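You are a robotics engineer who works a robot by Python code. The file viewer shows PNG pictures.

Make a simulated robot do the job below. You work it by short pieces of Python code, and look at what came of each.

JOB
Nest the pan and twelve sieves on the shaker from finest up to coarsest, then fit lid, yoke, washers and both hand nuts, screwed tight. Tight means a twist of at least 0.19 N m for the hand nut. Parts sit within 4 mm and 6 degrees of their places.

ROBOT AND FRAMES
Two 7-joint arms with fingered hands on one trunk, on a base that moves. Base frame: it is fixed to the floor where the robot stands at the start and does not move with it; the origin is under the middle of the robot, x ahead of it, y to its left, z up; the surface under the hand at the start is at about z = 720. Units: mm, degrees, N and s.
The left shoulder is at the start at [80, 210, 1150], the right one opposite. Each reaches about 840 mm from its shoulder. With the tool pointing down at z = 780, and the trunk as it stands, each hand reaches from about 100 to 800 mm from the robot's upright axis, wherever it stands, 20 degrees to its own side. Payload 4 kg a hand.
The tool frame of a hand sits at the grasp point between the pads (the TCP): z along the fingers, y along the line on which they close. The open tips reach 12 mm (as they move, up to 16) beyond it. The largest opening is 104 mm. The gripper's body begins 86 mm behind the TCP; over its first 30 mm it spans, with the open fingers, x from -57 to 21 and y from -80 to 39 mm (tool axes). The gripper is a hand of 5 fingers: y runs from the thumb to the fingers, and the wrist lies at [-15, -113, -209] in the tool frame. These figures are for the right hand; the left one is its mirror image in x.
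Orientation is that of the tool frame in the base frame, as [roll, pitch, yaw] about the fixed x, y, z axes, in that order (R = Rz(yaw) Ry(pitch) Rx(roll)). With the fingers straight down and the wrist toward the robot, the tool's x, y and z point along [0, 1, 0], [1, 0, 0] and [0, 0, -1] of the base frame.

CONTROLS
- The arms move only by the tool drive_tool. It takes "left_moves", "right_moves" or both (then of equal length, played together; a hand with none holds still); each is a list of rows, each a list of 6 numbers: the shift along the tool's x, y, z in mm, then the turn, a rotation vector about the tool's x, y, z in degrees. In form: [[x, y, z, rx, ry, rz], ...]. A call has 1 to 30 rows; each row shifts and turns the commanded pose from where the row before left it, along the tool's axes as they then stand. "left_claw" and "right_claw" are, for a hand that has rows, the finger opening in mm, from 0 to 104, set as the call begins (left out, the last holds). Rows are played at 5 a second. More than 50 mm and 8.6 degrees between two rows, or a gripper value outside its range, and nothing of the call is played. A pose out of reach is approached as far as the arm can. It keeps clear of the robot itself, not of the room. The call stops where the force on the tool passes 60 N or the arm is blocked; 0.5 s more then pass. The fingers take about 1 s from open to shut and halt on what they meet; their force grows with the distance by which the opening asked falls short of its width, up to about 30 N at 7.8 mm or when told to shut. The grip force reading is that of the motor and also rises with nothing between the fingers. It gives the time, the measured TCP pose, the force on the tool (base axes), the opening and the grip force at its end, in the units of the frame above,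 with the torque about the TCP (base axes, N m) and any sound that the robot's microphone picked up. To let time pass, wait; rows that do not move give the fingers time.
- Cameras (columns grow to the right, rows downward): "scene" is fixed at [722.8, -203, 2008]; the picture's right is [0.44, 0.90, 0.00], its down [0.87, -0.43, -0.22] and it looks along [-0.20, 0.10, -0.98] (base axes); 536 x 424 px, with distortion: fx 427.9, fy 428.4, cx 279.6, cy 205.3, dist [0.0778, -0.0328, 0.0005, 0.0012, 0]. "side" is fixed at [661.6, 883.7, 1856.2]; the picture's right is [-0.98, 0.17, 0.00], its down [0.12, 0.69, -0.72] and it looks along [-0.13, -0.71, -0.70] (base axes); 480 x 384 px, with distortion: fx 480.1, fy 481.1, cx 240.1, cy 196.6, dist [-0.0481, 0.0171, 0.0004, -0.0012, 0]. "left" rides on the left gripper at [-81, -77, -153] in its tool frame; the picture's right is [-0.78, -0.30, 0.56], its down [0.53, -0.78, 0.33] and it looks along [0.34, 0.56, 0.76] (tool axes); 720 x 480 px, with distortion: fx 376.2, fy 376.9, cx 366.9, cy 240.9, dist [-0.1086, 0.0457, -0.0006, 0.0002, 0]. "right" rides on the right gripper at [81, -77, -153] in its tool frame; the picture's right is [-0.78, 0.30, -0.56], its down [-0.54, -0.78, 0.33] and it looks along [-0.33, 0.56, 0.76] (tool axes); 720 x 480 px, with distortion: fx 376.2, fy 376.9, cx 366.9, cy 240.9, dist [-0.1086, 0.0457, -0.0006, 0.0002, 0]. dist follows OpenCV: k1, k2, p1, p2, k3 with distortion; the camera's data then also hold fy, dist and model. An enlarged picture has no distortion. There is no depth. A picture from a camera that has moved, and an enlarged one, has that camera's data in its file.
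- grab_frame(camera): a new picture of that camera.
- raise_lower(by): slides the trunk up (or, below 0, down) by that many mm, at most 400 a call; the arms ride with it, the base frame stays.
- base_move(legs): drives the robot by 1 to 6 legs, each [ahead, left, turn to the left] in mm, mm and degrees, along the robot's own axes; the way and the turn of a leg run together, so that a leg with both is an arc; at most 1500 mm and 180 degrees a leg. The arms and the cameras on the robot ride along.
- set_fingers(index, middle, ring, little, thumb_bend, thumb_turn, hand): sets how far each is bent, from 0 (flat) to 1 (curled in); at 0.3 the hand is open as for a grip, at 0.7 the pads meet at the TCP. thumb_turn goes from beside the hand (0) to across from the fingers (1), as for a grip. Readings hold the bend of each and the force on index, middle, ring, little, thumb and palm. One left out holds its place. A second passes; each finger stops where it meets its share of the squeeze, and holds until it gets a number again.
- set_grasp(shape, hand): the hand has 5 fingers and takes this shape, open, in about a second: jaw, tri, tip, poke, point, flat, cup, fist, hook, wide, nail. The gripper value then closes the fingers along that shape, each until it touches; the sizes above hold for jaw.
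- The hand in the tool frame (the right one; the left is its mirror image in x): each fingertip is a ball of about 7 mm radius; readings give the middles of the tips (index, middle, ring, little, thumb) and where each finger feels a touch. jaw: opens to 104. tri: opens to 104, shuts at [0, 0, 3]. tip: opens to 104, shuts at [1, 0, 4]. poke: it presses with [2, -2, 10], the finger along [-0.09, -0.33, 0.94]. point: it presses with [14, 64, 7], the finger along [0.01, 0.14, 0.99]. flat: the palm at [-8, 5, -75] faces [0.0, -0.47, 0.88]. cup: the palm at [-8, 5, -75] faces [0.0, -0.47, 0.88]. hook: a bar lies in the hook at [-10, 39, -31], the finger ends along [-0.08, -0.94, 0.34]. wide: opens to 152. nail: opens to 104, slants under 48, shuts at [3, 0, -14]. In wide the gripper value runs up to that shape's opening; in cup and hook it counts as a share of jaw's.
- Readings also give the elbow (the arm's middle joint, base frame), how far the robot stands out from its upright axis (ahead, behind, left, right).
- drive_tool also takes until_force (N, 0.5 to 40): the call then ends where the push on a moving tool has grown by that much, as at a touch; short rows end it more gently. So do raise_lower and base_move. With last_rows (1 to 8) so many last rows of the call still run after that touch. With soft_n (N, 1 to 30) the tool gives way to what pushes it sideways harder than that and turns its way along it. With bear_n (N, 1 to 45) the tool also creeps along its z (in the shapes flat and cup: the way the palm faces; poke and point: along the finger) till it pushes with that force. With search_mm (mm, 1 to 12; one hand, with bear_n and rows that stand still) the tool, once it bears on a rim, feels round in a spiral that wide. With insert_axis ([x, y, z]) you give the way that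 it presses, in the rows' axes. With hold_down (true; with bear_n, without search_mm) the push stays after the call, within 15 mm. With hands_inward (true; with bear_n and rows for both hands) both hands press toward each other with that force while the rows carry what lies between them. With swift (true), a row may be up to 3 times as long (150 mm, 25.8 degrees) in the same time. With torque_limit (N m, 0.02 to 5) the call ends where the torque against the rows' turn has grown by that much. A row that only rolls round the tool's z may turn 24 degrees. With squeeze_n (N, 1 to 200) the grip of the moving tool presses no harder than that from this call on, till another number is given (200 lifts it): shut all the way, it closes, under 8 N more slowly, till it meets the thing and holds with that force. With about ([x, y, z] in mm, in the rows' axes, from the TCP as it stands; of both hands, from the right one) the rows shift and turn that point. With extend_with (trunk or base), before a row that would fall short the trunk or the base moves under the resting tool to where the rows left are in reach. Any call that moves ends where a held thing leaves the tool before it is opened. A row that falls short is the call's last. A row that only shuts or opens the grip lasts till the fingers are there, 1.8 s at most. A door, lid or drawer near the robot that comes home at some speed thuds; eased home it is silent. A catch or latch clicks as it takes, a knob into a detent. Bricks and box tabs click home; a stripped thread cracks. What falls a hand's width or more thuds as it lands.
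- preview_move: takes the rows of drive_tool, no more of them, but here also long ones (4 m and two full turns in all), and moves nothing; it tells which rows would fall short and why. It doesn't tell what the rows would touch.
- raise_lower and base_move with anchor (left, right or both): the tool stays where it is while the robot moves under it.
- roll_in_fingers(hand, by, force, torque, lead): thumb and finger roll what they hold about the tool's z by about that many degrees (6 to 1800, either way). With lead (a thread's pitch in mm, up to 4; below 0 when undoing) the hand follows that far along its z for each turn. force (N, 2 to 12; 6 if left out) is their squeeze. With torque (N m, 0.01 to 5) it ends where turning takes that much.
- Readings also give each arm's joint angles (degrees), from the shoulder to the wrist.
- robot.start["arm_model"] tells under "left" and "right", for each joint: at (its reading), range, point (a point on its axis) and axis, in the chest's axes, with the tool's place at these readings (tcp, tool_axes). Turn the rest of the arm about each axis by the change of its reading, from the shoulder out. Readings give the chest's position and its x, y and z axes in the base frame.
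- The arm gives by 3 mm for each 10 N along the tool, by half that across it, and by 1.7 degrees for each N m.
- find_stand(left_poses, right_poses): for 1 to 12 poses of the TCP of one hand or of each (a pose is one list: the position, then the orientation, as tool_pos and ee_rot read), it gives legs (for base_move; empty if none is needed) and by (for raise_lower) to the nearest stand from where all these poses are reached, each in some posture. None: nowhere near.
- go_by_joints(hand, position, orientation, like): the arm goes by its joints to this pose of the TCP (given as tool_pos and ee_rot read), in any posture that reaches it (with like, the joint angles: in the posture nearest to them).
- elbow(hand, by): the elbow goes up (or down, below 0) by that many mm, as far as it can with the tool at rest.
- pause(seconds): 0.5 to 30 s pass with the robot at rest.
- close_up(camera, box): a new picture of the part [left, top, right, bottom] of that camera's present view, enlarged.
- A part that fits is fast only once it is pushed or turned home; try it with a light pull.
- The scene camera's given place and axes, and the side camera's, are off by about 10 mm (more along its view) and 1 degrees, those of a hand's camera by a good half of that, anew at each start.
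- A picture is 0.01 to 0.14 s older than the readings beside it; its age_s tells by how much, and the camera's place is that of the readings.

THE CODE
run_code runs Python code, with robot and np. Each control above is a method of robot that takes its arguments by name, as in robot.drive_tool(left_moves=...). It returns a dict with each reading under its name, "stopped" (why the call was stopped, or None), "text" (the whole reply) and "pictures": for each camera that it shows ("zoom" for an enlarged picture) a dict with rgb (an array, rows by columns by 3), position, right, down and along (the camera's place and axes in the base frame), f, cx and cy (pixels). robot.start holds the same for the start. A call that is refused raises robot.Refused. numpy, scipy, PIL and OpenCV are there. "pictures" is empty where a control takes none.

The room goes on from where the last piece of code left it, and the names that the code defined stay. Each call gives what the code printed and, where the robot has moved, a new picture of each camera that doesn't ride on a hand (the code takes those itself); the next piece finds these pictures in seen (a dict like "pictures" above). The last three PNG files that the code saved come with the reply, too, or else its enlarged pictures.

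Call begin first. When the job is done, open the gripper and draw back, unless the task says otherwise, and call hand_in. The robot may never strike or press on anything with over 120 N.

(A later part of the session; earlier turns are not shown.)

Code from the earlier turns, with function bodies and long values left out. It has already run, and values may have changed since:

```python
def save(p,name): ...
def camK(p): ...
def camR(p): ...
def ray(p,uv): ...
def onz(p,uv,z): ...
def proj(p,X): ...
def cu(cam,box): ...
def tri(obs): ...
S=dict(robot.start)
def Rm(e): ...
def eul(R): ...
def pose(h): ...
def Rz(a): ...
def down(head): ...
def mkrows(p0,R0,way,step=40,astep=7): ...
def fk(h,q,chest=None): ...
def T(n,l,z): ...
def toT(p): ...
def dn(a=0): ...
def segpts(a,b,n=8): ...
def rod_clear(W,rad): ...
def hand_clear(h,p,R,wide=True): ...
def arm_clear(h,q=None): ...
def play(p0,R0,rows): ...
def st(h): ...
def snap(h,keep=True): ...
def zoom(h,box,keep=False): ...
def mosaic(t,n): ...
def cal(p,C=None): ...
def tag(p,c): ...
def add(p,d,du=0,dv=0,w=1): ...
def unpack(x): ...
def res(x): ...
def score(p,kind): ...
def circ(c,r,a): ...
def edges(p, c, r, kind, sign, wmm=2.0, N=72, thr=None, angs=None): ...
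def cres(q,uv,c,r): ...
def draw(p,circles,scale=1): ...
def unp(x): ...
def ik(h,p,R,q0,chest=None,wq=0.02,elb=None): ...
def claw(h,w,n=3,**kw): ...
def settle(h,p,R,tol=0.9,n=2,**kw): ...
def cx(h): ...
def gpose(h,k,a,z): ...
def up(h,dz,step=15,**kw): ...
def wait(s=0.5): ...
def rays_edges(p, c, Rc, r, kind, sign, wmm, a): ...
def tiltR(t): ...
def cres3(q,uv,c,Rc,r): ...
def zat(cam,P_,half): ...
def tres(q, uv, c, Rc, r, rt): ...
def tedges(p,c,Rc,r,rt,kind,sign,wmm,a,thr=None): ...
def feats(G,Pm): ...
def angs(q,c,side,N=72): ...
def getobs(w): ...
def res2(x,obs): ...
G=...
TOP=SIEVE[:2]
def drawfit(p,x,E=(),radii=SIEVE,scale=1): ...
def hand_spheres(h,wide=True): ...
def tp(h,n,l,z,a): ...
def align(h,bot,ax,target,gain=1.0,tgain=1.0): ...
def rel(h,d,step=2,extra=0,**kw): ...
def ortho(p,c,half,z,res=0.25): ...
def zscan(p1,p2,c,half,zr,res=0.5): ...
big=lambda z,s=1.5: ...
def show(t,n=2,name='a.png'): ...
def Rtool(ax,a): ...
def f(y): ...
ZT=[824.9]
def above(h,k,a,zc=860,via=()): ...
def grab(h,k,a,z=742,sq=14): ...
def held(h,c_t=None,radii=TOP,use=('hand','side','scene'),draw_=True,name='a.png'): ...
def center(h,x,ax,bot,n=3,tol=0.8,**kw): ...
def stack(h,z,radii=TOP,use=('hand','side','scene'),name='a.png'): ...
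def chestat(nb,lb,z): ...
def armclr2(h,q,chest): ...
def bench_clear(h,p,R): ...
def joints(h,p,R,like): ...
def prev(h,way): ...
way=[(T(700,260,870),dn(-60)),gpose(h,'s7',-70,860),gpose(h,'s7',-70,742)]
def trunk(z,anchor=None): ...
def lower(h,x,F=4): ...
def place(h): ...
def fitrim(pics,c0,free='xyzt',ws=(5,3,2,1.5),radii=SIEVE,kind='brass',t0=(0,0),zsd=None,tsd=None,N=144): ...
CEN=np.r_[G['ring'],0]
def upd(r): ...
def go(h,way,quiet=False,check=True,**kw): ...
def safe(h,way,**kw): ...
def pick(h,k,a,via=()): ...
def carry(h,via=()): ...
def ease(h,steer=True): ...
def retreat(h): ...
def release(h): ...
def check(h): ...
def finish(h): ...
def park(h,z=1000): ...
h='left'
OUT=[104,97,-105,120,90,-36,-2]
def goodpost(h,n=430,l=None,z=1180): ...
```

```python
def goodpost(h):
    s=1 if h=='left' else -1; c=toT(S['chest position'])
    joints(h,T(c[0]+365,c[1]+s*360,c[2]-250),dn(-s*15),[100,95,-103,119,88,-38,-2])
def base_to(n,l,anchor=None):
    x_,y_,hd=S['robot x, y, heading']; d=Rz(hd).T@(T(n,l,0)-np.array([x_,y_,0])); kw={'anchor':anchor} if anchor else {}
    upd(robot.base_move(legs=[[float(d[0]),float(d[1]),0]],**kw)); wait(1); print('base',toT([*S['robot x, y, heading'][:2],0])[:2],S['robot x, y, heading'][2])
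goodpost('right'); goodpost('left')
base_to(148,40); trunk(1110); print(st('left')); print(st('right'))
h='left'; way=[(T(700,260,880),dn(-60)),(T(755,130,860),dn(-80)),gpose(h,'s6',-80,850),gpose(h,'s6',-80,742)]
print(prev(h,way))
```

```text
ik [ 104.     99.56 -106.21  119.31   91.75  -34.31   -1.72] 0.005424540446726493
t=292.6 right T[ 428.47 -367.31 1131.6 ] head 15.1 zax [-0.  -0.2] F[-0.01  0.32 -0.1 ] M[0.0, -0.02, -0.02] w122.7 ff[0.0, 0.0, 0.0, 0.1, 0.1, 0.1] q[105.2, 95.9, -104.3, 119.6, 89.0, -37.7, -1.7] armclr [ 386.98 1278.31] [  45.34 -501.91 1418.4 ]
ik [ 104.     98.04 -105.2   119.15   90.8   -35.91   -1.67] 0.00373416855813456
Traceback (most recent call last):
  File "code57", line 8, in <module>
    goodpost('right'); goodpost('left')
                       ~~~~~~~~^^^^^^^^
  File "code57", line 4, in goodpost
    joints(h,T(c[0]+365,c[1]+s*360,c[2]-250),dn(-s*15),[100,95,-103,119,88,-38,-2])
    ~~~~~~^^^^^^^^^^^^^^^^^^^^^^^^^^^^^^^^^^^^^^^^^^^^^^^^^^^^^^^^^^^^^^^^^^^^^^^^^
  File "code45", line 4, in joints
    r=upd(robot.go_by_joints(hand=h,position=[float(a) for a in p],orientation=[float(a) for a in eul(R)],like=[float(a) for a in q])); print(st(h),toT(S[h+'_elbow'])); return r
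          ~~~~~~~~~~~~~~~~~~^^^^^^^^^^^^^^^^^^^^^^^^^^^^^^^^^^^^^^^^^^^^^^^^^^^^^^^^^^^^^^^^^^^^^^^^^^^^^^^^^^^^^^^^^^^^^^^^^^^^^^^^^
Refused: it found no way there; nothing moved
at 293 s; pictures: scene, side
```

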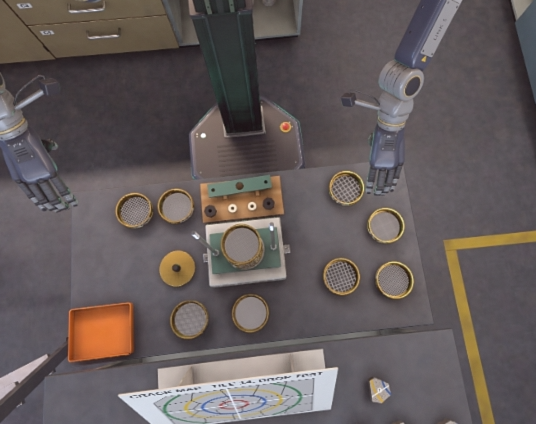

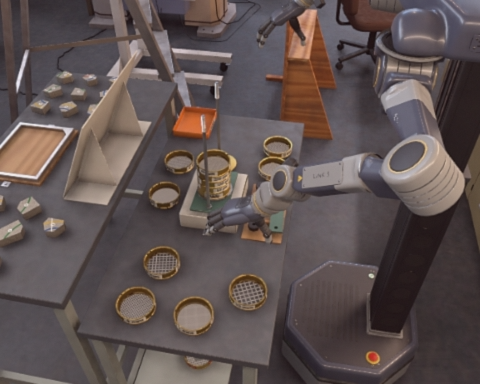

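```python
safe('left',[(T(470,350,1135),dn(-20))],step=30)
base_to(148,40); trunk(1110); print(st('left')); print(st('right'))
h='left'; way=[(T(700,260,880),dn(-60)),(T(755,130,860),dn(-80)),gpose(h,'s6',-80,850),gpose(h,'s6',-80,742)]
print(prev(h,way))
```

```text
t=296.1 left T[ 468.78  351.53 1134.6 ] head -19.9 zax [0.3 0.2] F[ 0.88  0.22 -0.2 ] M[0.04, 0.0, 0.0] w117.6 ff[0.1, 0.0, 0.0, 0.0, 0.0, 0.0] q[94.4, 100.0, -108.5, 111.1, 98.8, -32.2, -9.4] armclr [ 391.96 1282.1 ]
base [143.37  43.14] -20.2
chest [ 144.01   41.99 1112.3 ]
t=303.4 left T[551.18 404.12 852.5 ] head -19.8 zax [0.1 0.2] F[-0.8   0.13 -0.2 ] M[0.01, -0.01, 0.04] w117.6 ff[0.1, 0.1, 0.0, 0.0, 0.1, 0.1] q[94.1, 99.9, -108.4, 110.8, 98.8, -32.5, -9.3] armclr [ 344.97 1002.1 ]
t=303.4 right T[ 510.24 -315.6   850.5 ] head 15.1 zax [-0.1  0.1] F[ 0.49 -0.46 -0.4 ] M[-0.01, 0.03, 0.0] w122.7 ff[0.1, 0.1, 0.0, 0.0, 0.0, 0.1] q[104.7, 95.1, -105.6, 119.2, 87.5, -37.0, -1.0] armclr [ 245.4  1000.47]
every row is in reach
at 303 s; pictures: scene, side
```

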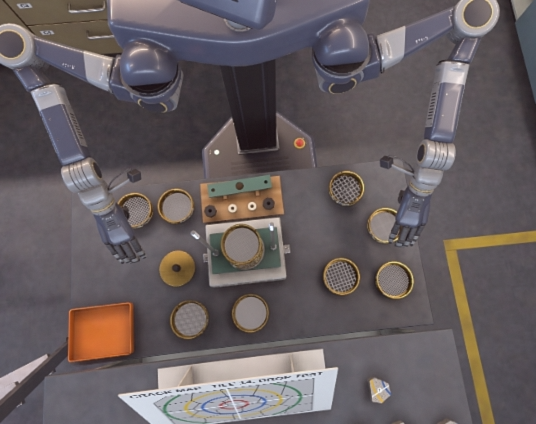

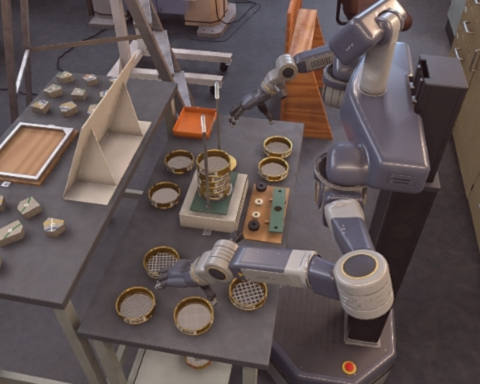

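```python
print(S['left_fingertips'])
go(h,way[:1],step=30); go(h,way[1:2],step=25)
go(h,[(T(755,50,850),dn(-80))],step=20)
if arm_clear(h)[0]>45:
    v,x,E=above(h,'s6',-80,zc=845)
    show([drawfit(v,x,E,TOP),zat('scene',T(680,40,900),90)],2)
```

```text
[[-5.8, 65.7, 0.3], [10.8, 67.7, -0.9], [28.1, 68.8, -5.2], [42.8, 65.0, -25.0], [-0.8, -68.8, -3.9]]
t=306.1 left T[701.11 259.25 879.6 ] head -60.0 zax [0.3 0.2] F[ 0.13 -0.06 -0.5 ] M[-0.02, 0.01, -0.05] w117.6 ff[0.1, 0.0, 0.0, 0.1, 0.0, 0.1] q[52.7, 89.7, -93.9, 76.7, 115.5, -57.1, -44.6] armclr [ 245.98 1028.42]
t=309.1 left T[754.66 130.87 861.7 ] head -79.9 zax [-0.2 -0.1] F[-0.46 -1.35  0.2 ] M[-0.02, -0.01, -0.04] w117.6 ff[0.1, 0.0, 0.0, 0.0, 0.0, 0.0] q[24.2, 85.2, -90.5, 50.1, 119.0, -66.3, -62.0] armclr [ 176.94 1009.84]
t=311.2 left T[755.94  48.93 849.8 ] head -79.9 zax [-0.2 -0.1] F[-0.08 -0.35 -1.2 ] M[0.02, 0.0, 0.0] w117.6 ff[0.1, 0.1, 0.1, 0.1, 0.0, 0.0] q[13.7, 84.1, -91.1, 46.4, 116.9, -61.5, -56.3] armclr [117.07 997.04]
t=313.3 left T[753.79 -26.71 788.3 ] head -80.4 zax [0.3 0.2] F[-0.75 -0.28 -0.3 ] M[0.02, -0.01, -0.02] w117.6 ff[0.0, 0.1, 0.1, 0.1, 0.0, 0.1] q[0.5, 79.5, -93.7, 35.6, 117.6, -55.1, -57.4] armclr [ 57.2  938.06]
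s6 seen offset [-0.58 -0.58] 74 pos err [ 1.13  1.84 -1.6 ]
at 314 s; pictures: scene, side, a.png
```

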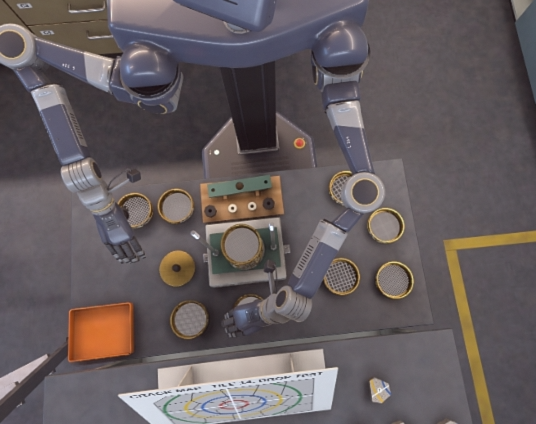

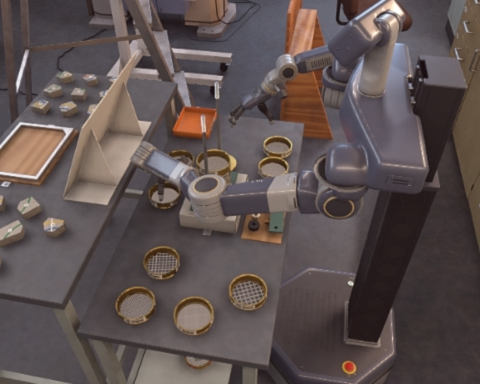

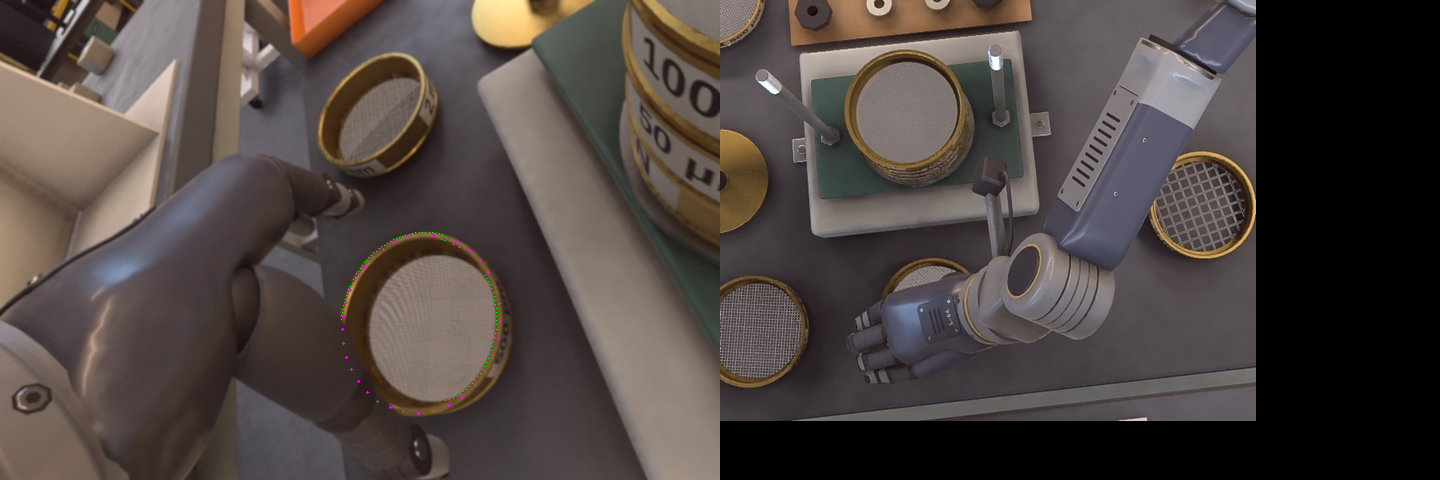

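```python
G['s6']=x[:2]; grab(h,'s6',-80)
p,R=pose(h)
safe(h,[(np.r_[p[:2],830],R),(T(755,130,860),dn(-80))],step=20)
safe(h,[(T(690,260,900),dn(-55)),(T(560,250,950),dn(-25))],step=28)
trunk(1380,'left'); base_to(60,-10,'left'); print(st(h)); print(st('right'))
```

```text
err [-0.3   0.07  2.2 ]
t=320.1 left T[751.94 -28.9  744.  ] head -79.7 zax [-0.   0.2] F[-0.02  0.63  1.8 ] M[0.17, 0.01, 0.0] w100.0 ff[7.4, 2.6, 2.8, 0.0, 14.2, 0.0] q[-2.8, 74.3, -93.3, 29.4, 118.2, -52.5, -62.2] armclr [ 49.45 893.31]
[[-5.5, 46.7, -3.9], [10.0, 48.9, 3.8], [24.9, 45.5, 0.5], None, [0.3, -52.7, -4.8]]
t=325.4 left T[751.83 131.31 859.5 ] head -79.7 zax [0.  0.4] F[-0.85  0.   -1.  ] M[-0.01, 0.05, -0.03] w99.7 ff[7.6, 2.8, 3.2, 0.0, 12.5, 0.0] q[24.6, 84.7, -90.0, 51.1, 117.4, -66.2, -61.1] armclr [ 174.04 1010.34]
t=329.4 left T[562.21 250.13 950.4 ] head -25.4 zax [-0.1 -0. ] F[ 0.05 -0.41 -1.9 ] M[-0.02, 0.02, 0.01] w99.7 ff[7.6, 2.5, 3.5, 0.1, 11.7, 0.0] q[76.8, 104.5, -84.9, 122.5, 89.7, -52.3, 26.1] armclr [ 214.9  1048.63]
chest [ 145.5    42.02 1380.8 ]
base [ 64.48 -10.27] -20.1
t=339.0 left T[560.76 251.72 950.6 ] head -25.4 zax [-0.1 -0. ] F[ 0.14  0.48 -1.2 ] M[-0.01, 0.0, -0.02] w99.7 ff[7.4, 2.7, 3.2, 0.0, 11.4, 0.0] q[60.1, 78.7, -126.6, 86.7, 61.1, -17.6, 23.5] armclr [ 215.92 1099.42]
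t=339.0 right T[ 430.11 -367.98 1119.7 ] head 15.3 zax [-0.2  0. ] F[-0.28 -0.11 -0.2 ] M[0.01, 0.01, -0.03] w122.7 ff[0.0, 0.0, 0.0, 0.0, 0.1, 0.0] q[104.9, 94.9, -106.2, 119.2, 87.1, -36.5, -1.1] armclr [ 381.2  1268.49]
at 339 s; pictures: scene, side
```

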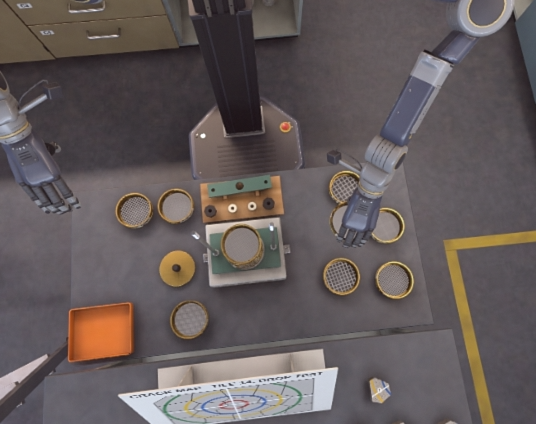

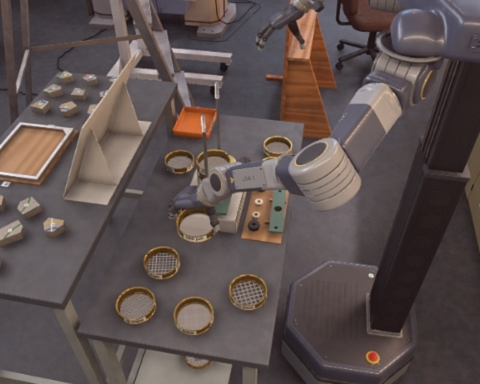

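```python
def carry(h,via=()):
    zc=max(ZT[-1]+45,860); p,R=pose(h)
    safe(h,[(np.r_[p[:2],max(850,p[2])],R)]+list(via)+[tp(h,455,-23.6,zc,0)],step=28,quiet=True)
    safe(h,[tp(h,584.6,-23.6,zc,0)],step=20)
carry(h,via=[tp(h,455,130,ZT[-1]+45,-10)])
if place(h): ease(h); finish(h)
```

```text
t=346.0 left T[582.6  -27.72 959.5 ] head -0.2 zax [-0.1  0.1] F[-0.8   0.13 -0.6 ] M[-0.02, -0.01, -0.03] w99.4 ff[7.8, 2.4, 3.0, 0.0, 11.4, 0.1] q[9.5, 39.8, -72.2, 77.2, 5.1, -72.6, 63.0] armclr [  72.98 1086.43]
held: tool [ 8.96 -2.27 -5.56] axis T [-0.97  2.77] inl 122 top z 965.1 bottom off [-3.71  3.48]
held: tool [ 8.81 -2.25 -4.67] axis T [-0.36  0.59] inl 142 top z 956.4 bottom off [-0.1   0.25]
went 14.7 expected 15.0 [0.09, -0.22, -0.28] [0.0, 0.07, -0.02]
held: tool [ 8.47 -3.44 -4.45] axis T [-0.12  0.44] inl 146 top z 941.5 bottom off [0.13 0.45]
rise 23.4 OK
held: tool [ 8.45 -3.48 -4.42] axis T [-0.    0.45] inl 149 top z 941.4 bottom off [0.03 0.43]
[1.8, 0.1, 1.9, 0.0, 2.4, 0.1]
held: tool [ 8.43 -1.46 -3.99] axis T [-0.07  0.41] inl 149 top z 941.6 bottom off [-0.23  0.32]
stack top z 941.2 rise 23.1 off [0.39 0.12] axis [-0.2   0.05] inl 283
stack 6 [23.7  23.   23.55 22.95 23.06]
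at 360 s; pictures: scene, side, b.png, a.png
```

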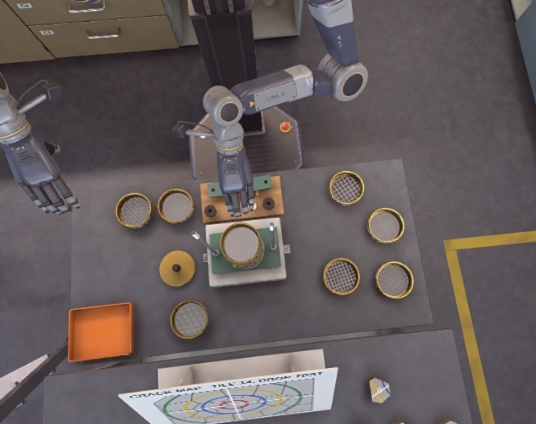

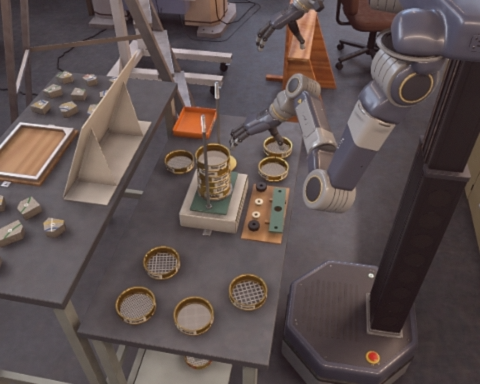

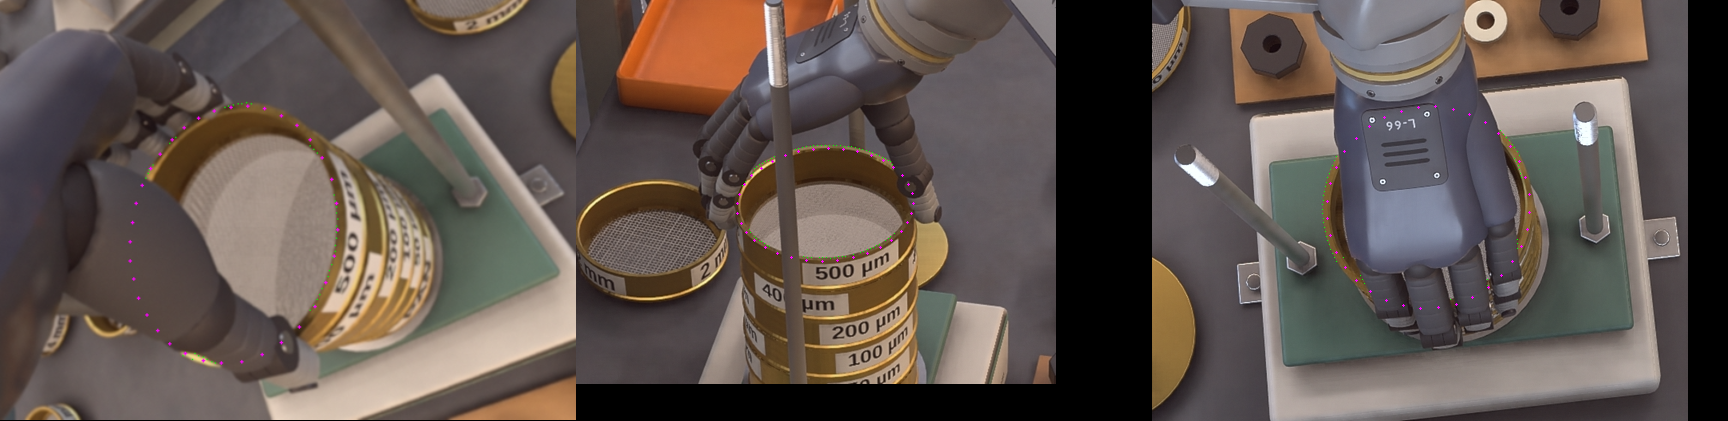

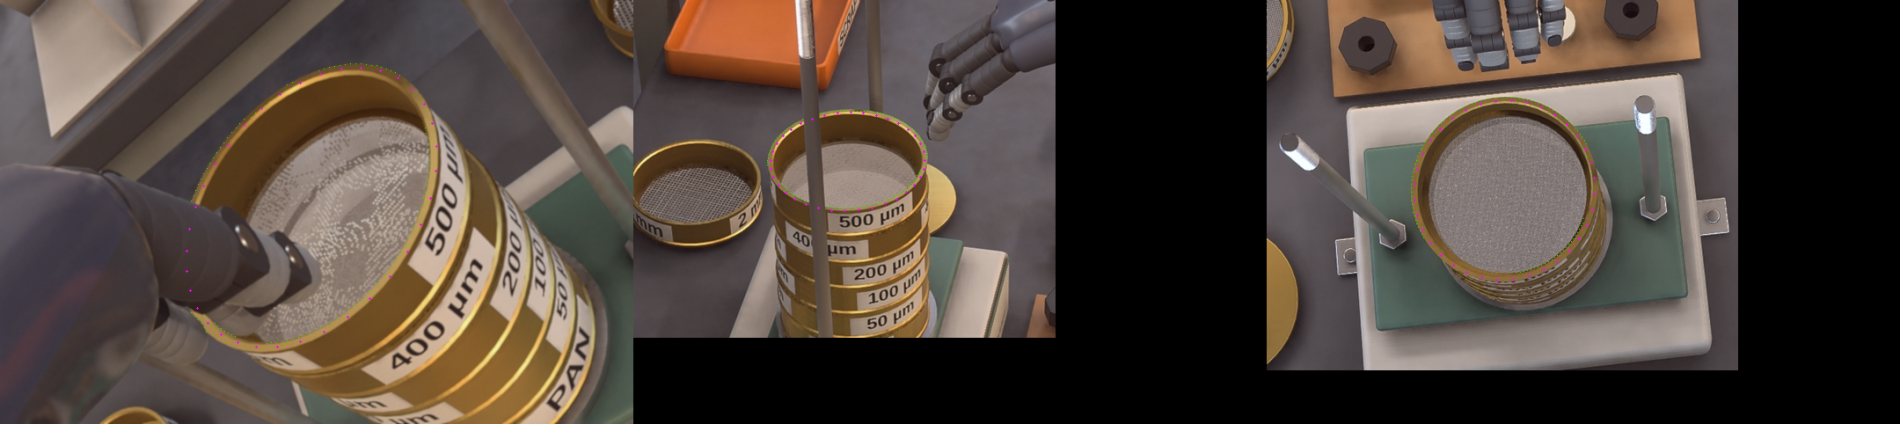

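```python
PITCH=23.2
def place(h):
    x,ax,bot,pics=held(h,draw_=False)
    x,ax,bot=center(h,x,ax,bot,draw_=False)
    d=lower(h,x)
    x,ax,bot,pics=held(h,draw_=False)
    rise=x[2]-ZT[-1]
    ok=rise<PITCH+2.0 and d>-3.5 and np.degrees(np.hypot(*ax[:2]))<3
    print('rise',round(rise,1),'OK' if ok else 'NOT SEATED?')
    if not ok: held(h,name='b.png')
    return ok
park('left')
h='right'
print(prev(h,[gpose(h,'s3',5,860),gpose(h,'s3',5,742)]))
pick(h,'s3',5)
carry(h,via=[tp(h,440,-170,ZT[-1]+45,0)])
if place(h): ease(h); finish(h)
```

```text
t=364.4 left T[ 441.48  319.76 1002.4 ] head -10.0 zax [-0.1  0. ] F[0.66 0.25 0.  ] M[-0.02, -0.02, 0.02] w118.5 ff[0.1, 0.1, 0.1, 0.0, 0.0, 0.0] q[94.4, 80.0, -125.4, 112.8, 42.6, -28.9, 33.7] armclr [ 329.5  1150.97]
every row is in reach
t=368.4 right T[ 416.3  -215.99  791.8 ] head 5.1 zax [0.1 0. ] F[-0.17 -1.56  0.6 ] M[-0.02, 0.03, -0.03] w122.7 ff[0.0, 0.0, 0.0, 0.0, 0.1, 0.0] q[91.4, 39.7, -144.9, 85.1, -18.9, -31.9, 73.7] armclr [244.02 939.89]
s3 seen offset [0.26 0.98] 98 pos err [-1.89  1.45  1.9 ]
err [1.12 0.3  0.8 ]
t=376.4 right T[ 419.39 -216.54  742.2 ] head 5.3 zax [-0.1 -0.2] F[-0.54  0.01  2.6 ] M[0.0, -0.09, -0.01] w102.3 ff[9.8, 3.8, 1.8, 0.1, 14.8, 0.0] q[91.7, 32.3, -142.5, 72.2, -25.4, -24.9, 75.5] armclr [240.2  891.69]
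[[6.4, 47.8, -6.0], [-10.1, 49.8, 4.1], [-26.5, 46.9, 0.6], None, [0.2, -52.1, -6.5]]
t=385.7 right T[584.4  -17.98 988.7 ] head 0.3 zax [ 0.2 -0.1] F[ 0.11 -0.28 -0.1 ] M[0.06, 0.0, 0.01] w101.4 ff[10.6, 2.7, 1.1, 0.1, 13.8, 0.0] q[16.3, 39.6, -72.6, 84.3, 6.4, -76.1, 58.7] armclr [  81.86 1086.58]
held: tool [-7.61 -3.51 -5.22] axis T [2.15 2.52] inl 126 top z 993.9 bottom off [-4.69 -3.23]
held: tool [-8.42 -3.03 -6.78] axis T [0.7  0.89] inl 130 top z 978.4 bottom off [-0.69 -0.93]
held: tool [-8.1  -2.86 -6.09] axis T [-0.11  1.16] inl 129 top z 977.7 bottom off [-0.11 -0.72]
went 9.0 expected 13.4 [-0.99, -0.47, 1.33] [0.0, -0.04, 0.02]
held: tool [-7.92 -0.24 -4.16] axis T [-0.65 -3.72] inl 140 top z 966.9 bottom off [2.72 3.57]
rise 25.7 NOT SEATED?
held: tool [-7.94 -0.25 -4.2 ] axis T [-0.63 -3.7 ] inl 141 top z 966.9 bottom off [2.71 3.55]
at 391 s; pictures: scene, side, b.png
```

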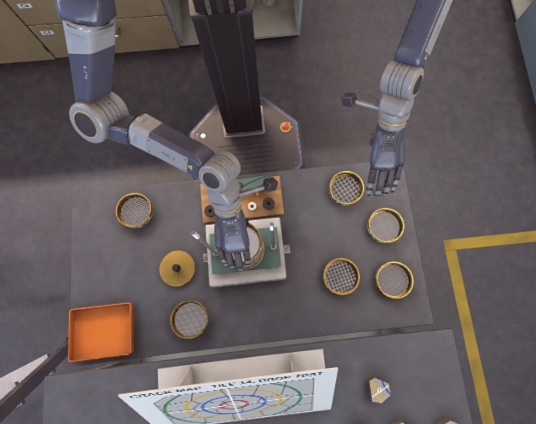

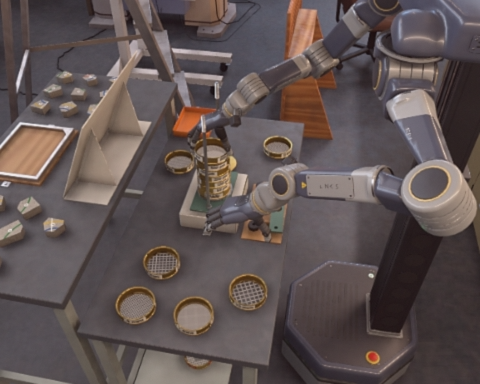

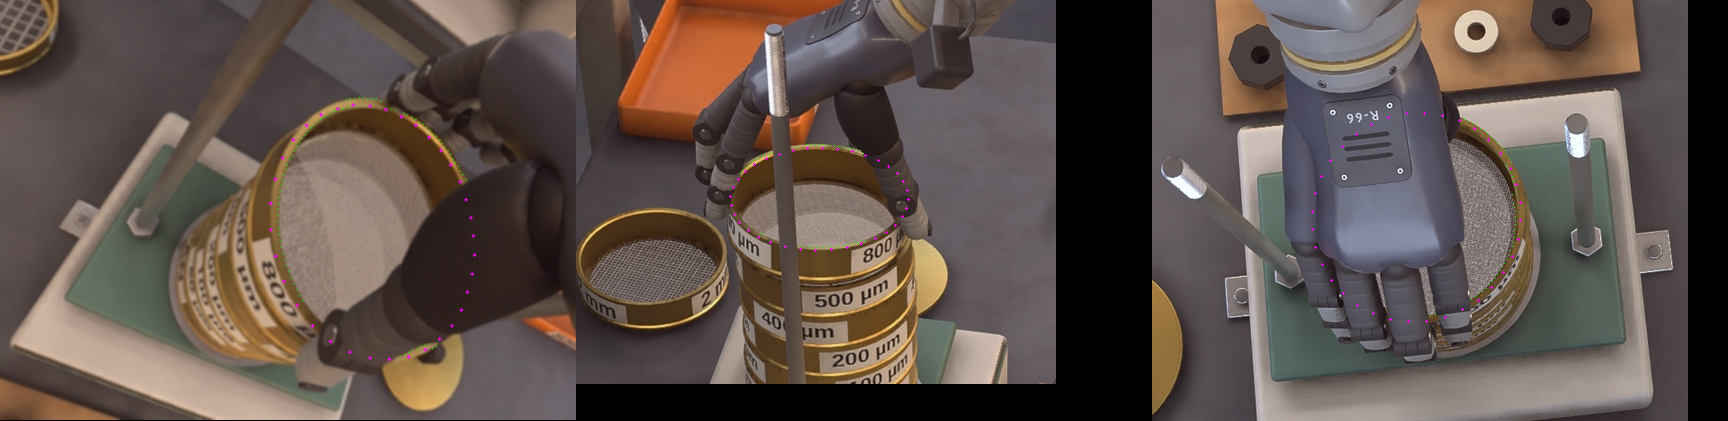

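```python
print(st(h))
rel(h,[0,0,9],step=2,extra=2); wait(); print(st(h))
if place(h): ease(h); finish(h)
```

```text
t=391.4 right T[587.32 -13.79 963.  ] head -0.1 zax [1.6 1.9] F[-1.6  -0.28  1.6 ] M[0.0, -0.04, 0.02] w97.8 ff[5.8, 4.0, 2.3, 0.0, 12.7, 0.0] q[16.8, 36.5, -73.3, 80.9, 2.9, -69.5, 60.6] armclr [  72.39 1076.88]
t=393.6 right T[588.46 -13.68 970.2 ] head -0.0 zax [1.5 1.9] F[-0.37  0.71 -0.7 ] M[-0.01, 0.01, 0.0] w98.5 ff[5.8, 4.2, 2.0, 0.1, 11.6, 0.1] q[16.7, 37.1, -72.6, 82.0, 3.6, -70.9, 60.1] armclr [  72.95 1079.05]
held: tool [-8.03 -0.39 -5.67] axis T [-0.69 -3.18] inl 143 top z 975.6 bottom off [3.7  3.26]
held: tool [-8.43 -1.37 -5.51] axis T [-0.33 -0.68] inl 135 top z 978.2 bottom off [-0.16 -0.71]
went 13.7 expected 13.8 [-0.17, -0.41, -0.5] [0.0, 0.04, 0.02]
held: tool [-7.33 -2.08 -5.28] axis T [ 0.44 -0.09] inl 135 top z 964.3 bottom off [-0.47 -1.1 ]
rise 23.1 OK
held: tool [-7.33 -2.07 -5.26] axis T [ 0.42 -0.1 ] inl 138 top z 964.2 bottom off [-0.44 -1.1 ]
t=399.8 right T[586.75 -16.25 959.5 ] head 0.4 zax [ 1.2 -0.3] F[ 0.37  0.14 -0.6 ] M[0.0, 0.02, 0.01] w100.9 ff[5.5, 4.4, 1.4, 0.0, 11.5, 0.0] q[15.7, 36.7, -72.9, 80.4, 2.4, -71.2, 59.8] armclr [  74.03 1077.89]
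held: tool [-8.04 -1.56 -5.34] axis T [ 0.16 -0.67] inl 138 top z 964.9 bottom off [ 0.5  -0.35]
[0.8, 1.2, 0.2, 0.0, 2.4, 0.0]
held: tool [-8.64 -1.83 -3.87] axis T [1.21 0.39] inl 135 top z 963.5 bottom off [-0.47 -1.54]
stack top z 964.2 rise 23.0 off [ 0.74 -0.67] axis [0.1  0.11] inl 286
stack 7 [23.7  23.   23.55 22.95 23.06 23.03]
at 409 s; pictures: scene, side, a.png
```

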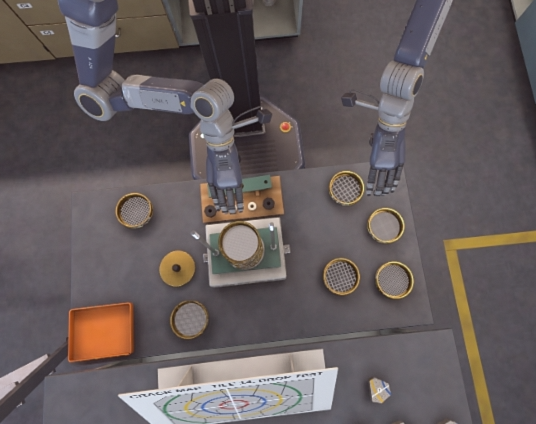

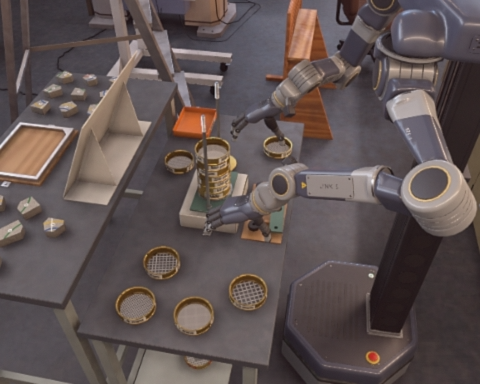

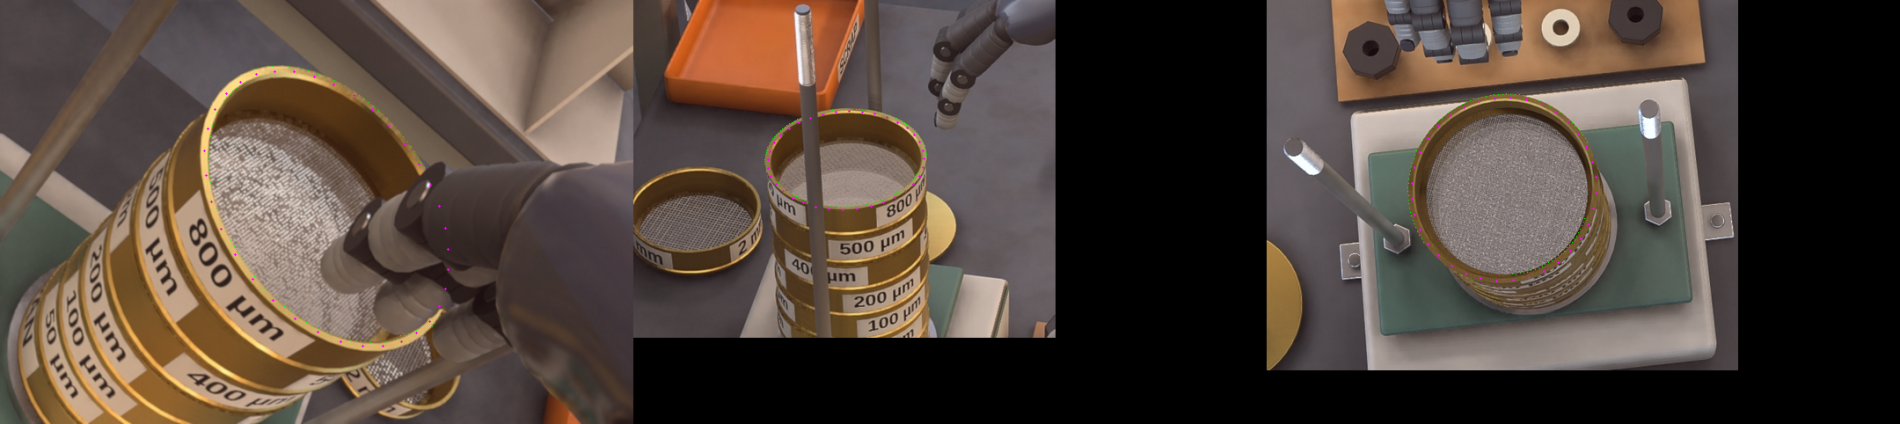

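```python
PITCH=23.1
def place2(h):
    if place(h): return True
    rel(h,[0,0,9],step=2,extra=2); wait()
    return place(h)
park('right')
h='left'
print(prev(h,[gpose(h,'s10',-10,860),gpose(h,'s10',-10,742)]))
pick(h,'s10',-10)
carry(h,via=[tp(h,455,170,ZT[-1]+45,-5)])
if place2(h): ease(h); finish(h)
```

```text
t=412.4 right T[ 438.61 -337.89 1006.9 ] head 9.7 zax [0.  0.4] F[-0.42  0.27 -0.1 ] M[0.0, 0.01, -0.04] w121.8 ff[0.1, 0.1, 0.1, 0.0, 0.1, 0.0] q[97.6, 78.2, -124.2, 113.9, 43.9, -30.5, 30.2] armclr [ 312.83 1154.95]
every row is in reach
t=415.5 left T[549.31 393.7  787.9 ] head -10.0 zax [-0.1  0. ] F[-0.32 -0.01  0.9 ] M[0.01, -0.05, 0.03] w118.7 ff[0.0, 0.0, 0.1, 0.0, 0.1, 0.0] q[54.6, 62.8, -147.7, 46.0, 48.9, 10.9, 49.5] armclr [329.93 935.03]
s10 seen offset [-1.31  0.8 ] 88 pos err [ 0.16 -2.   -2.  ]
err [ 2.05 -0.34 -1.4 ]
t=422.1 left T[548.08 396.98 741.5 ] head -10.0 zax [ 0. -0.] F[-0.3  -0.33  3.5 ] M[0.12, 0.09, 0.03] w99.6 ff[8.2, 4.0, 2.2, 0.0, 15.3, 0.0] q[49.7, 51.7, -144.3, 27.4, 33.9, 17.5, 62.7] armclr [333.76 889.68]
[[-5.3, 47.1, -7.9], [9.5, 48.7, 4.5], [26.0, 43.4, -0.1], None, [0.8, -54.9, -6.9]]
t=432.6 left T[ 585.33  -28.73 1008.6 ] head 0.1 zax [-0.1 -0. ] F[-1.38  0.55 -1.3 ] M[-0.01, -0.01, 0.0] w101.3 ff[6.2, 4.1, 2.3, 0.0, 12.0, 0.0] q[12.4, 58.5, -89.1, 82.5, 22.8, -75.8, 76.1] armclr [  88.33 1158.17]
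held: tool [ 6.82 -3.05 -8.49] axis T [0.14 2.2 ] inl 135 top z 1017.1 bottom off [-2.34  0.6 ]
held: tool [ 5.83 -2.9  -6.35] axis T [0.25 0.92] inl 127 top z 1001.0 bottom off [0.51 0.15]
went 15.2 expected 13.7 [-0.45, 0.1, 0.23] [0.04, 0.05, 0.0]
held: tool [ 6.52 -2.21 -7.69] axis T [0.57 0.28] inl 128 top z 987.2 bottom off [-0.54 -0.01]
rise 23.0 OK
held: tool [ 6.51 -2.14 -7.73] axis T [0.45 0.29] inl 126 top z 987.2 bottom off [-0.41 -0.03]
[1.8, 1.0, 0.5, 0.0, 2.7, 0.0]
held: tool [ 6.29 -1.2  -7.74] axis T [0.08 0.33] inl 139 top z 987.2 bottom off [ 0.95 -0.16]
stack top z 987.0 rise 22.9 off [ 1.78 -0.02] axis [ 0.12 -0.05] inl 276
stack 8 [23.7  23.   23.55 22.95 23.06 23.03 22.85]
at 448 s; pictures: scene, side, a.png
```

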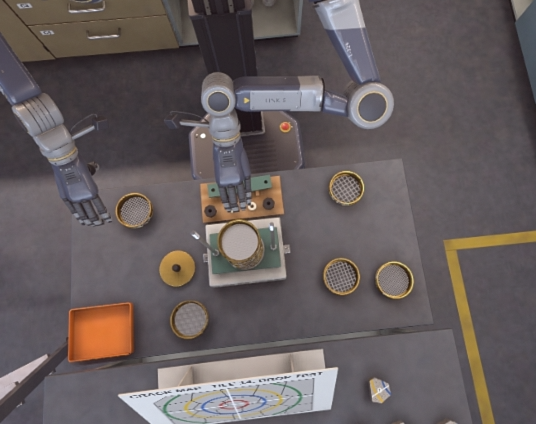

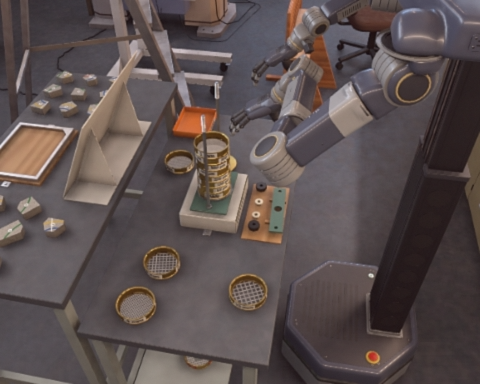

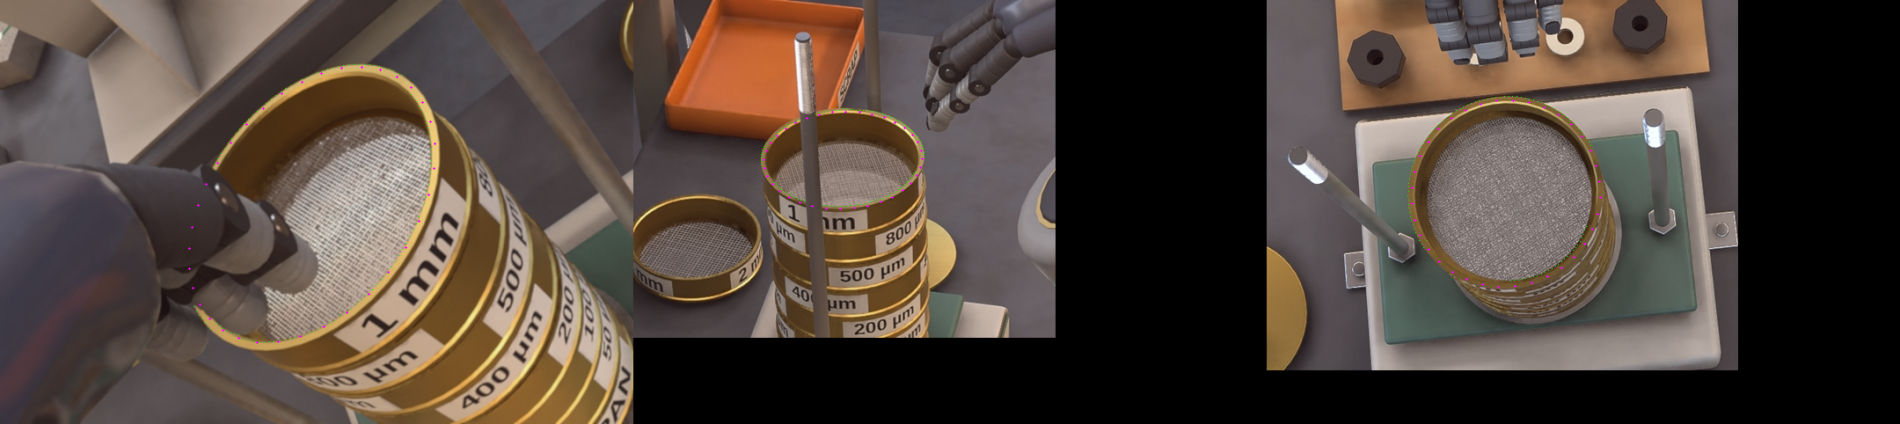

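```python
TOPXY=CEN+T(1.78,0,0)
park('left')
safe('left',[(T(470,350,1135),dn(-20))],step=30); safe('right',[(T(470,-370,1135),dn(20))],step=30)
base_to(142,-10); trunk(1150); print(st('left')); print(st('right'))
h='right'; way=[(T(680,-330,880),dn(55)),gpose(h,'s5',65,850),gpose(h,'s5',65,742)]
print(prev(h,way)); print(prev('left',[gpose('left','s9',-15,860),gpose('left','s9',-15,742)]))
go(h,way[:1],step=30)
v,x,E=above(h,'s5',65,zc=850)
show([drawfit(v,x,E,TOP)],1)
```

```text
t=452.1 left T[ 440.61  320.07 1029.3 ] head -10.0 zax [-0.2 -0.4] F[-0.92  0.19  0.  ] M[0.05, 0.01, 0.03] w122.8 ff[0.0, 0.0, 0.0, 0.0, 0.0, 0.0] q[86.5, 95.4, -131.8, 115.7, 33.6, -20.0, 57.7] armclr [ 338.25 1177.16]
t=454.6 left T[ 465.74  352.53 1134.6 ] head -19.7 zax [-0.1  0. ] F[-0.35  0.08 -0.4 ] M[-0.01, -0.05, 0.02] w122.8 ff[0.1, 0.0, 0.1, 0.0, 0.0, 0.1] q[94.3, 103.6, -108.8, 111.5, 103.9, -31.1, -11.5] armclr [ 392.36 1282.33]
t=456.7 right T[ 469.88 -367.84 1135.2 ] head 20.1 zax [0. 0.] F[-0.19  0.78 -0.2 ] M[0.0, -0.03, -0.01] w121.8 ff[0.0, 0.0, 0.1, 0.0, 0.0, 0.0] q[94.3, 102.7, -108.3, 111.5, 102.1, -31.9, -10.0] armclr [ 368.95 1283.03]
base [137.99  -6.7 ] -20.1
chest [ 139.21   -9.98 1150.1 ]
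t=463.3 left T[542.57 352.33 901.4 ] head -19.7 zax [-0.1  0. ] F[-1.02  0.15 -0.3 ] M[0.01, 0.03, 0.0] w122.8 ff[0.0, 0.1, 0.1, 0.0, 0.1, 0.0] q[94.1, 103.5, -109.2, 111.4, 103.6, -30.7, -11.4] armclr [ 308.39 1048.11]
t=463.3 right T[ 546.64 -367.    900.3 ] head 20.1 zax [-0.1 -0. ] F[ 0.84 -0.54  0.  ] M[-0.01, -0.02, 0.02] w121.8 ff[0.0, 0.0, 0.1, 0.0, 0.1, 0.0] q[94.0, 102.8, -108.5, 111.4, 102.2, -31.6, -9.9] armclr [ 277.33 1048.44]
every row is in reach
every row is in reach
t=465.4 right T[ 681.92 -330.2   878.8 ] head 55.0 zax [0.1 0.2] F[-0.07  1.04  0.1 ] M[-0.01, -0.04, 0.01] w121.8 ff[0.1, 0.0, 0.1, 0.0, 0.0, 0.0] q[63.7, 85.0, -95.9, 71.4, 117.9, -59.1, -57.1] armclr [ 263.41 1027.58]
t=469.0 right T[ 749.59 -199.95  792.2 ] head 65.3 zax [-0.1  0. ] F[ 0.13 -0.06  0.  ] M[0.03, -0.02, 0.01] w121.8 ff[0.0, 0.0, 0.0, 0.0, 0.0, 0.0] q[36.8, 74.9, -96.7, 50.7, 116.2, -54.3, -64.1] armclr [169.22 941.22]
s5 seen offset [ 0.19 -0.6 ] 90 pos err [-0.63  0.14  2.2 ]
at 470 s; pictures: scene, side, a.png
```

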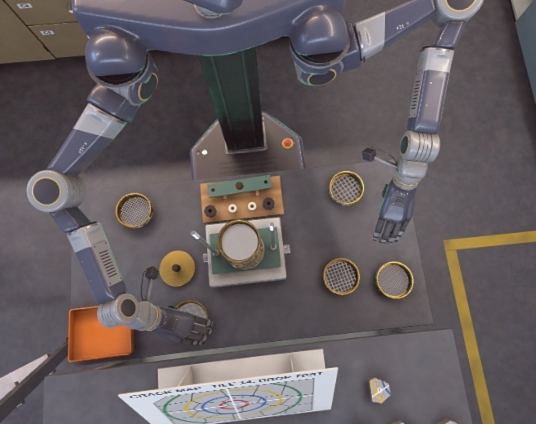

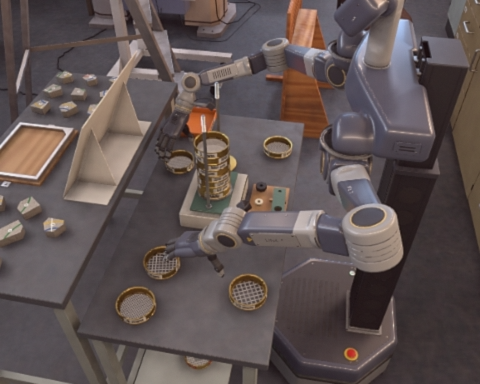

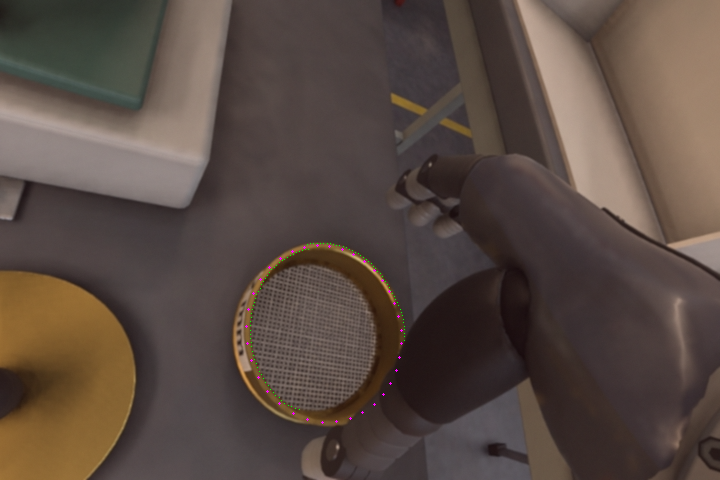

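```python
G['s5']=x[:2]; grab('right','s5',65)
p,R=pose('right'); safe('right',[(np.r_[p[:2],840],R),(T(680,-330,900),dn(50)),(T(560,-340,950),dn(20))],step=28)
pick('left','s9',-15)
p,R=pose('left'); safe('left',[(np.r_[p[:2],840],R),(T(560,350,950),dn(-15))],step=28)
trunk(1420,'both'); base_to(62,-10,'both'); print(st('left')); print(st('right'))
```

```text
err [ 1.11  0.71 -0.3 ]
t=476.0 right T[ 751.61 -199.62  743.  ] head 65.1 zax [ 0.1 -0.2] F[0.7  0.69 3.2 ] M[-0.01, 0.05, -0.02] w103.4 ff[9.9, 4.7, 1.8, 0.1, 15.3, 0.0] q[34.3, 70.0, -97.0, 44.4, 117.1, -52.1, -70.2] armclr [166.71 892.23]
[[6.5, 50.6, -6.3], [-10.5, 51.3, 4.9], [-26.2, 47.3, -0.4], None, [0.8, -51.1, -6.3]]
t=481.6 right T[ 557.19 -339.25  950.8 ] head 19.9 zax [-0.1  0.1] F[-0.5  -0.08 -1.1 ] M[0.02, 0.0, -0.02] w100.4 ff[9.5, 4.8, 1.7, 0.1, 15.0, 0.1] q[93.0, 104.4, -97.0, 114.1, 101.0, -40.9, -0.7] armclr [ 249.13 1087.4 ]
t=485.1 left T[713.83 392.55 789.1 ] head -15.0 zax [-0.  -0.1] F[ 0.37  0.14 -0.7 ] M[-0.04, 0.01, -0.01] w122.8 ff[0.0, 0.1, 0.0, 0.1, 0.0, 0.0] q[63.6, 82.9, -111.9, 67.0, 104.9, -31.1, -19.9] armclr [310.69 939.14]
s9 seen offset [-0.24 -0.45] 80 pos err [ 3.53 -0.26 -0.8 ]
err [ 1.48 -0.55 -0.3 ]
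t=492.1 left T[709.92 392.15 742.4 ] head -15.0 zax [ 0.4 -0.2] F[ 0.69 -0.7   2.4 ] M[-0.14, -0.13, -0.01] w94.8 ff[13.9, 4.5, 1.4, 0.0, 17.1, 0.1] q[62.6, 76.0, -112.8, 62.2, 104.0, -27.7, -24.3] armclr [311.29 890.15]
[[-5.6, 48.4, -6.1], [10.8, 48.8, 4.5], [26.2, 45.1, 0.1], None, [0.6, -53.2, -7.2]]
t=496.9 left T[558.05 349.47 948.5 ] head -15.0 zax [0.  0.1] F[ 0.33 -0.3  -0.9 ] M[-0.02, 0.01, -0.01] w101.7 ff[8.5, 5.8, 2.3, 0.0, 16.7, 0.0] q[94.6, 102.0, -96.6, 111.7, 98.5, -42.4, 0.5] armclr [ 294.39 1088.78]
chest [ 139.85  -10.27 1419.6 ]
base [ 62.9  -13.74] -20.2
t=505.5 left T[560.7  349.81 949.6 ] head -15.0 zax [0.  0.1] F[-0.07  0.19 -1.7 ] M[0.02, -0.04, -0.01] w101.5 ff[8.0, 6.4, 2.4, 0.0, 16.3, 0.0] q[71.8, 69.8, -122.1, 75.8, 76.3, -18.2, -1.8] armclr [ 294.21 1096.02]
t=505.5 right T[ 561.38 -340.46  949.4 ] head 19.9 zax [0.2 0.2] F[-0.26 -0.74 -0.8 ] M[-0.01, 0.0, -0.02] w95.1 ff[8.5, 4.3, 2.1, 0.1, 14.3, 0.0] q[70.1, 70.2, -123.2, 78.8, 72.8, -17.8, 0.9] armclr [ 247.79 1097.61]
at 505 s; pictures: scene, side
```

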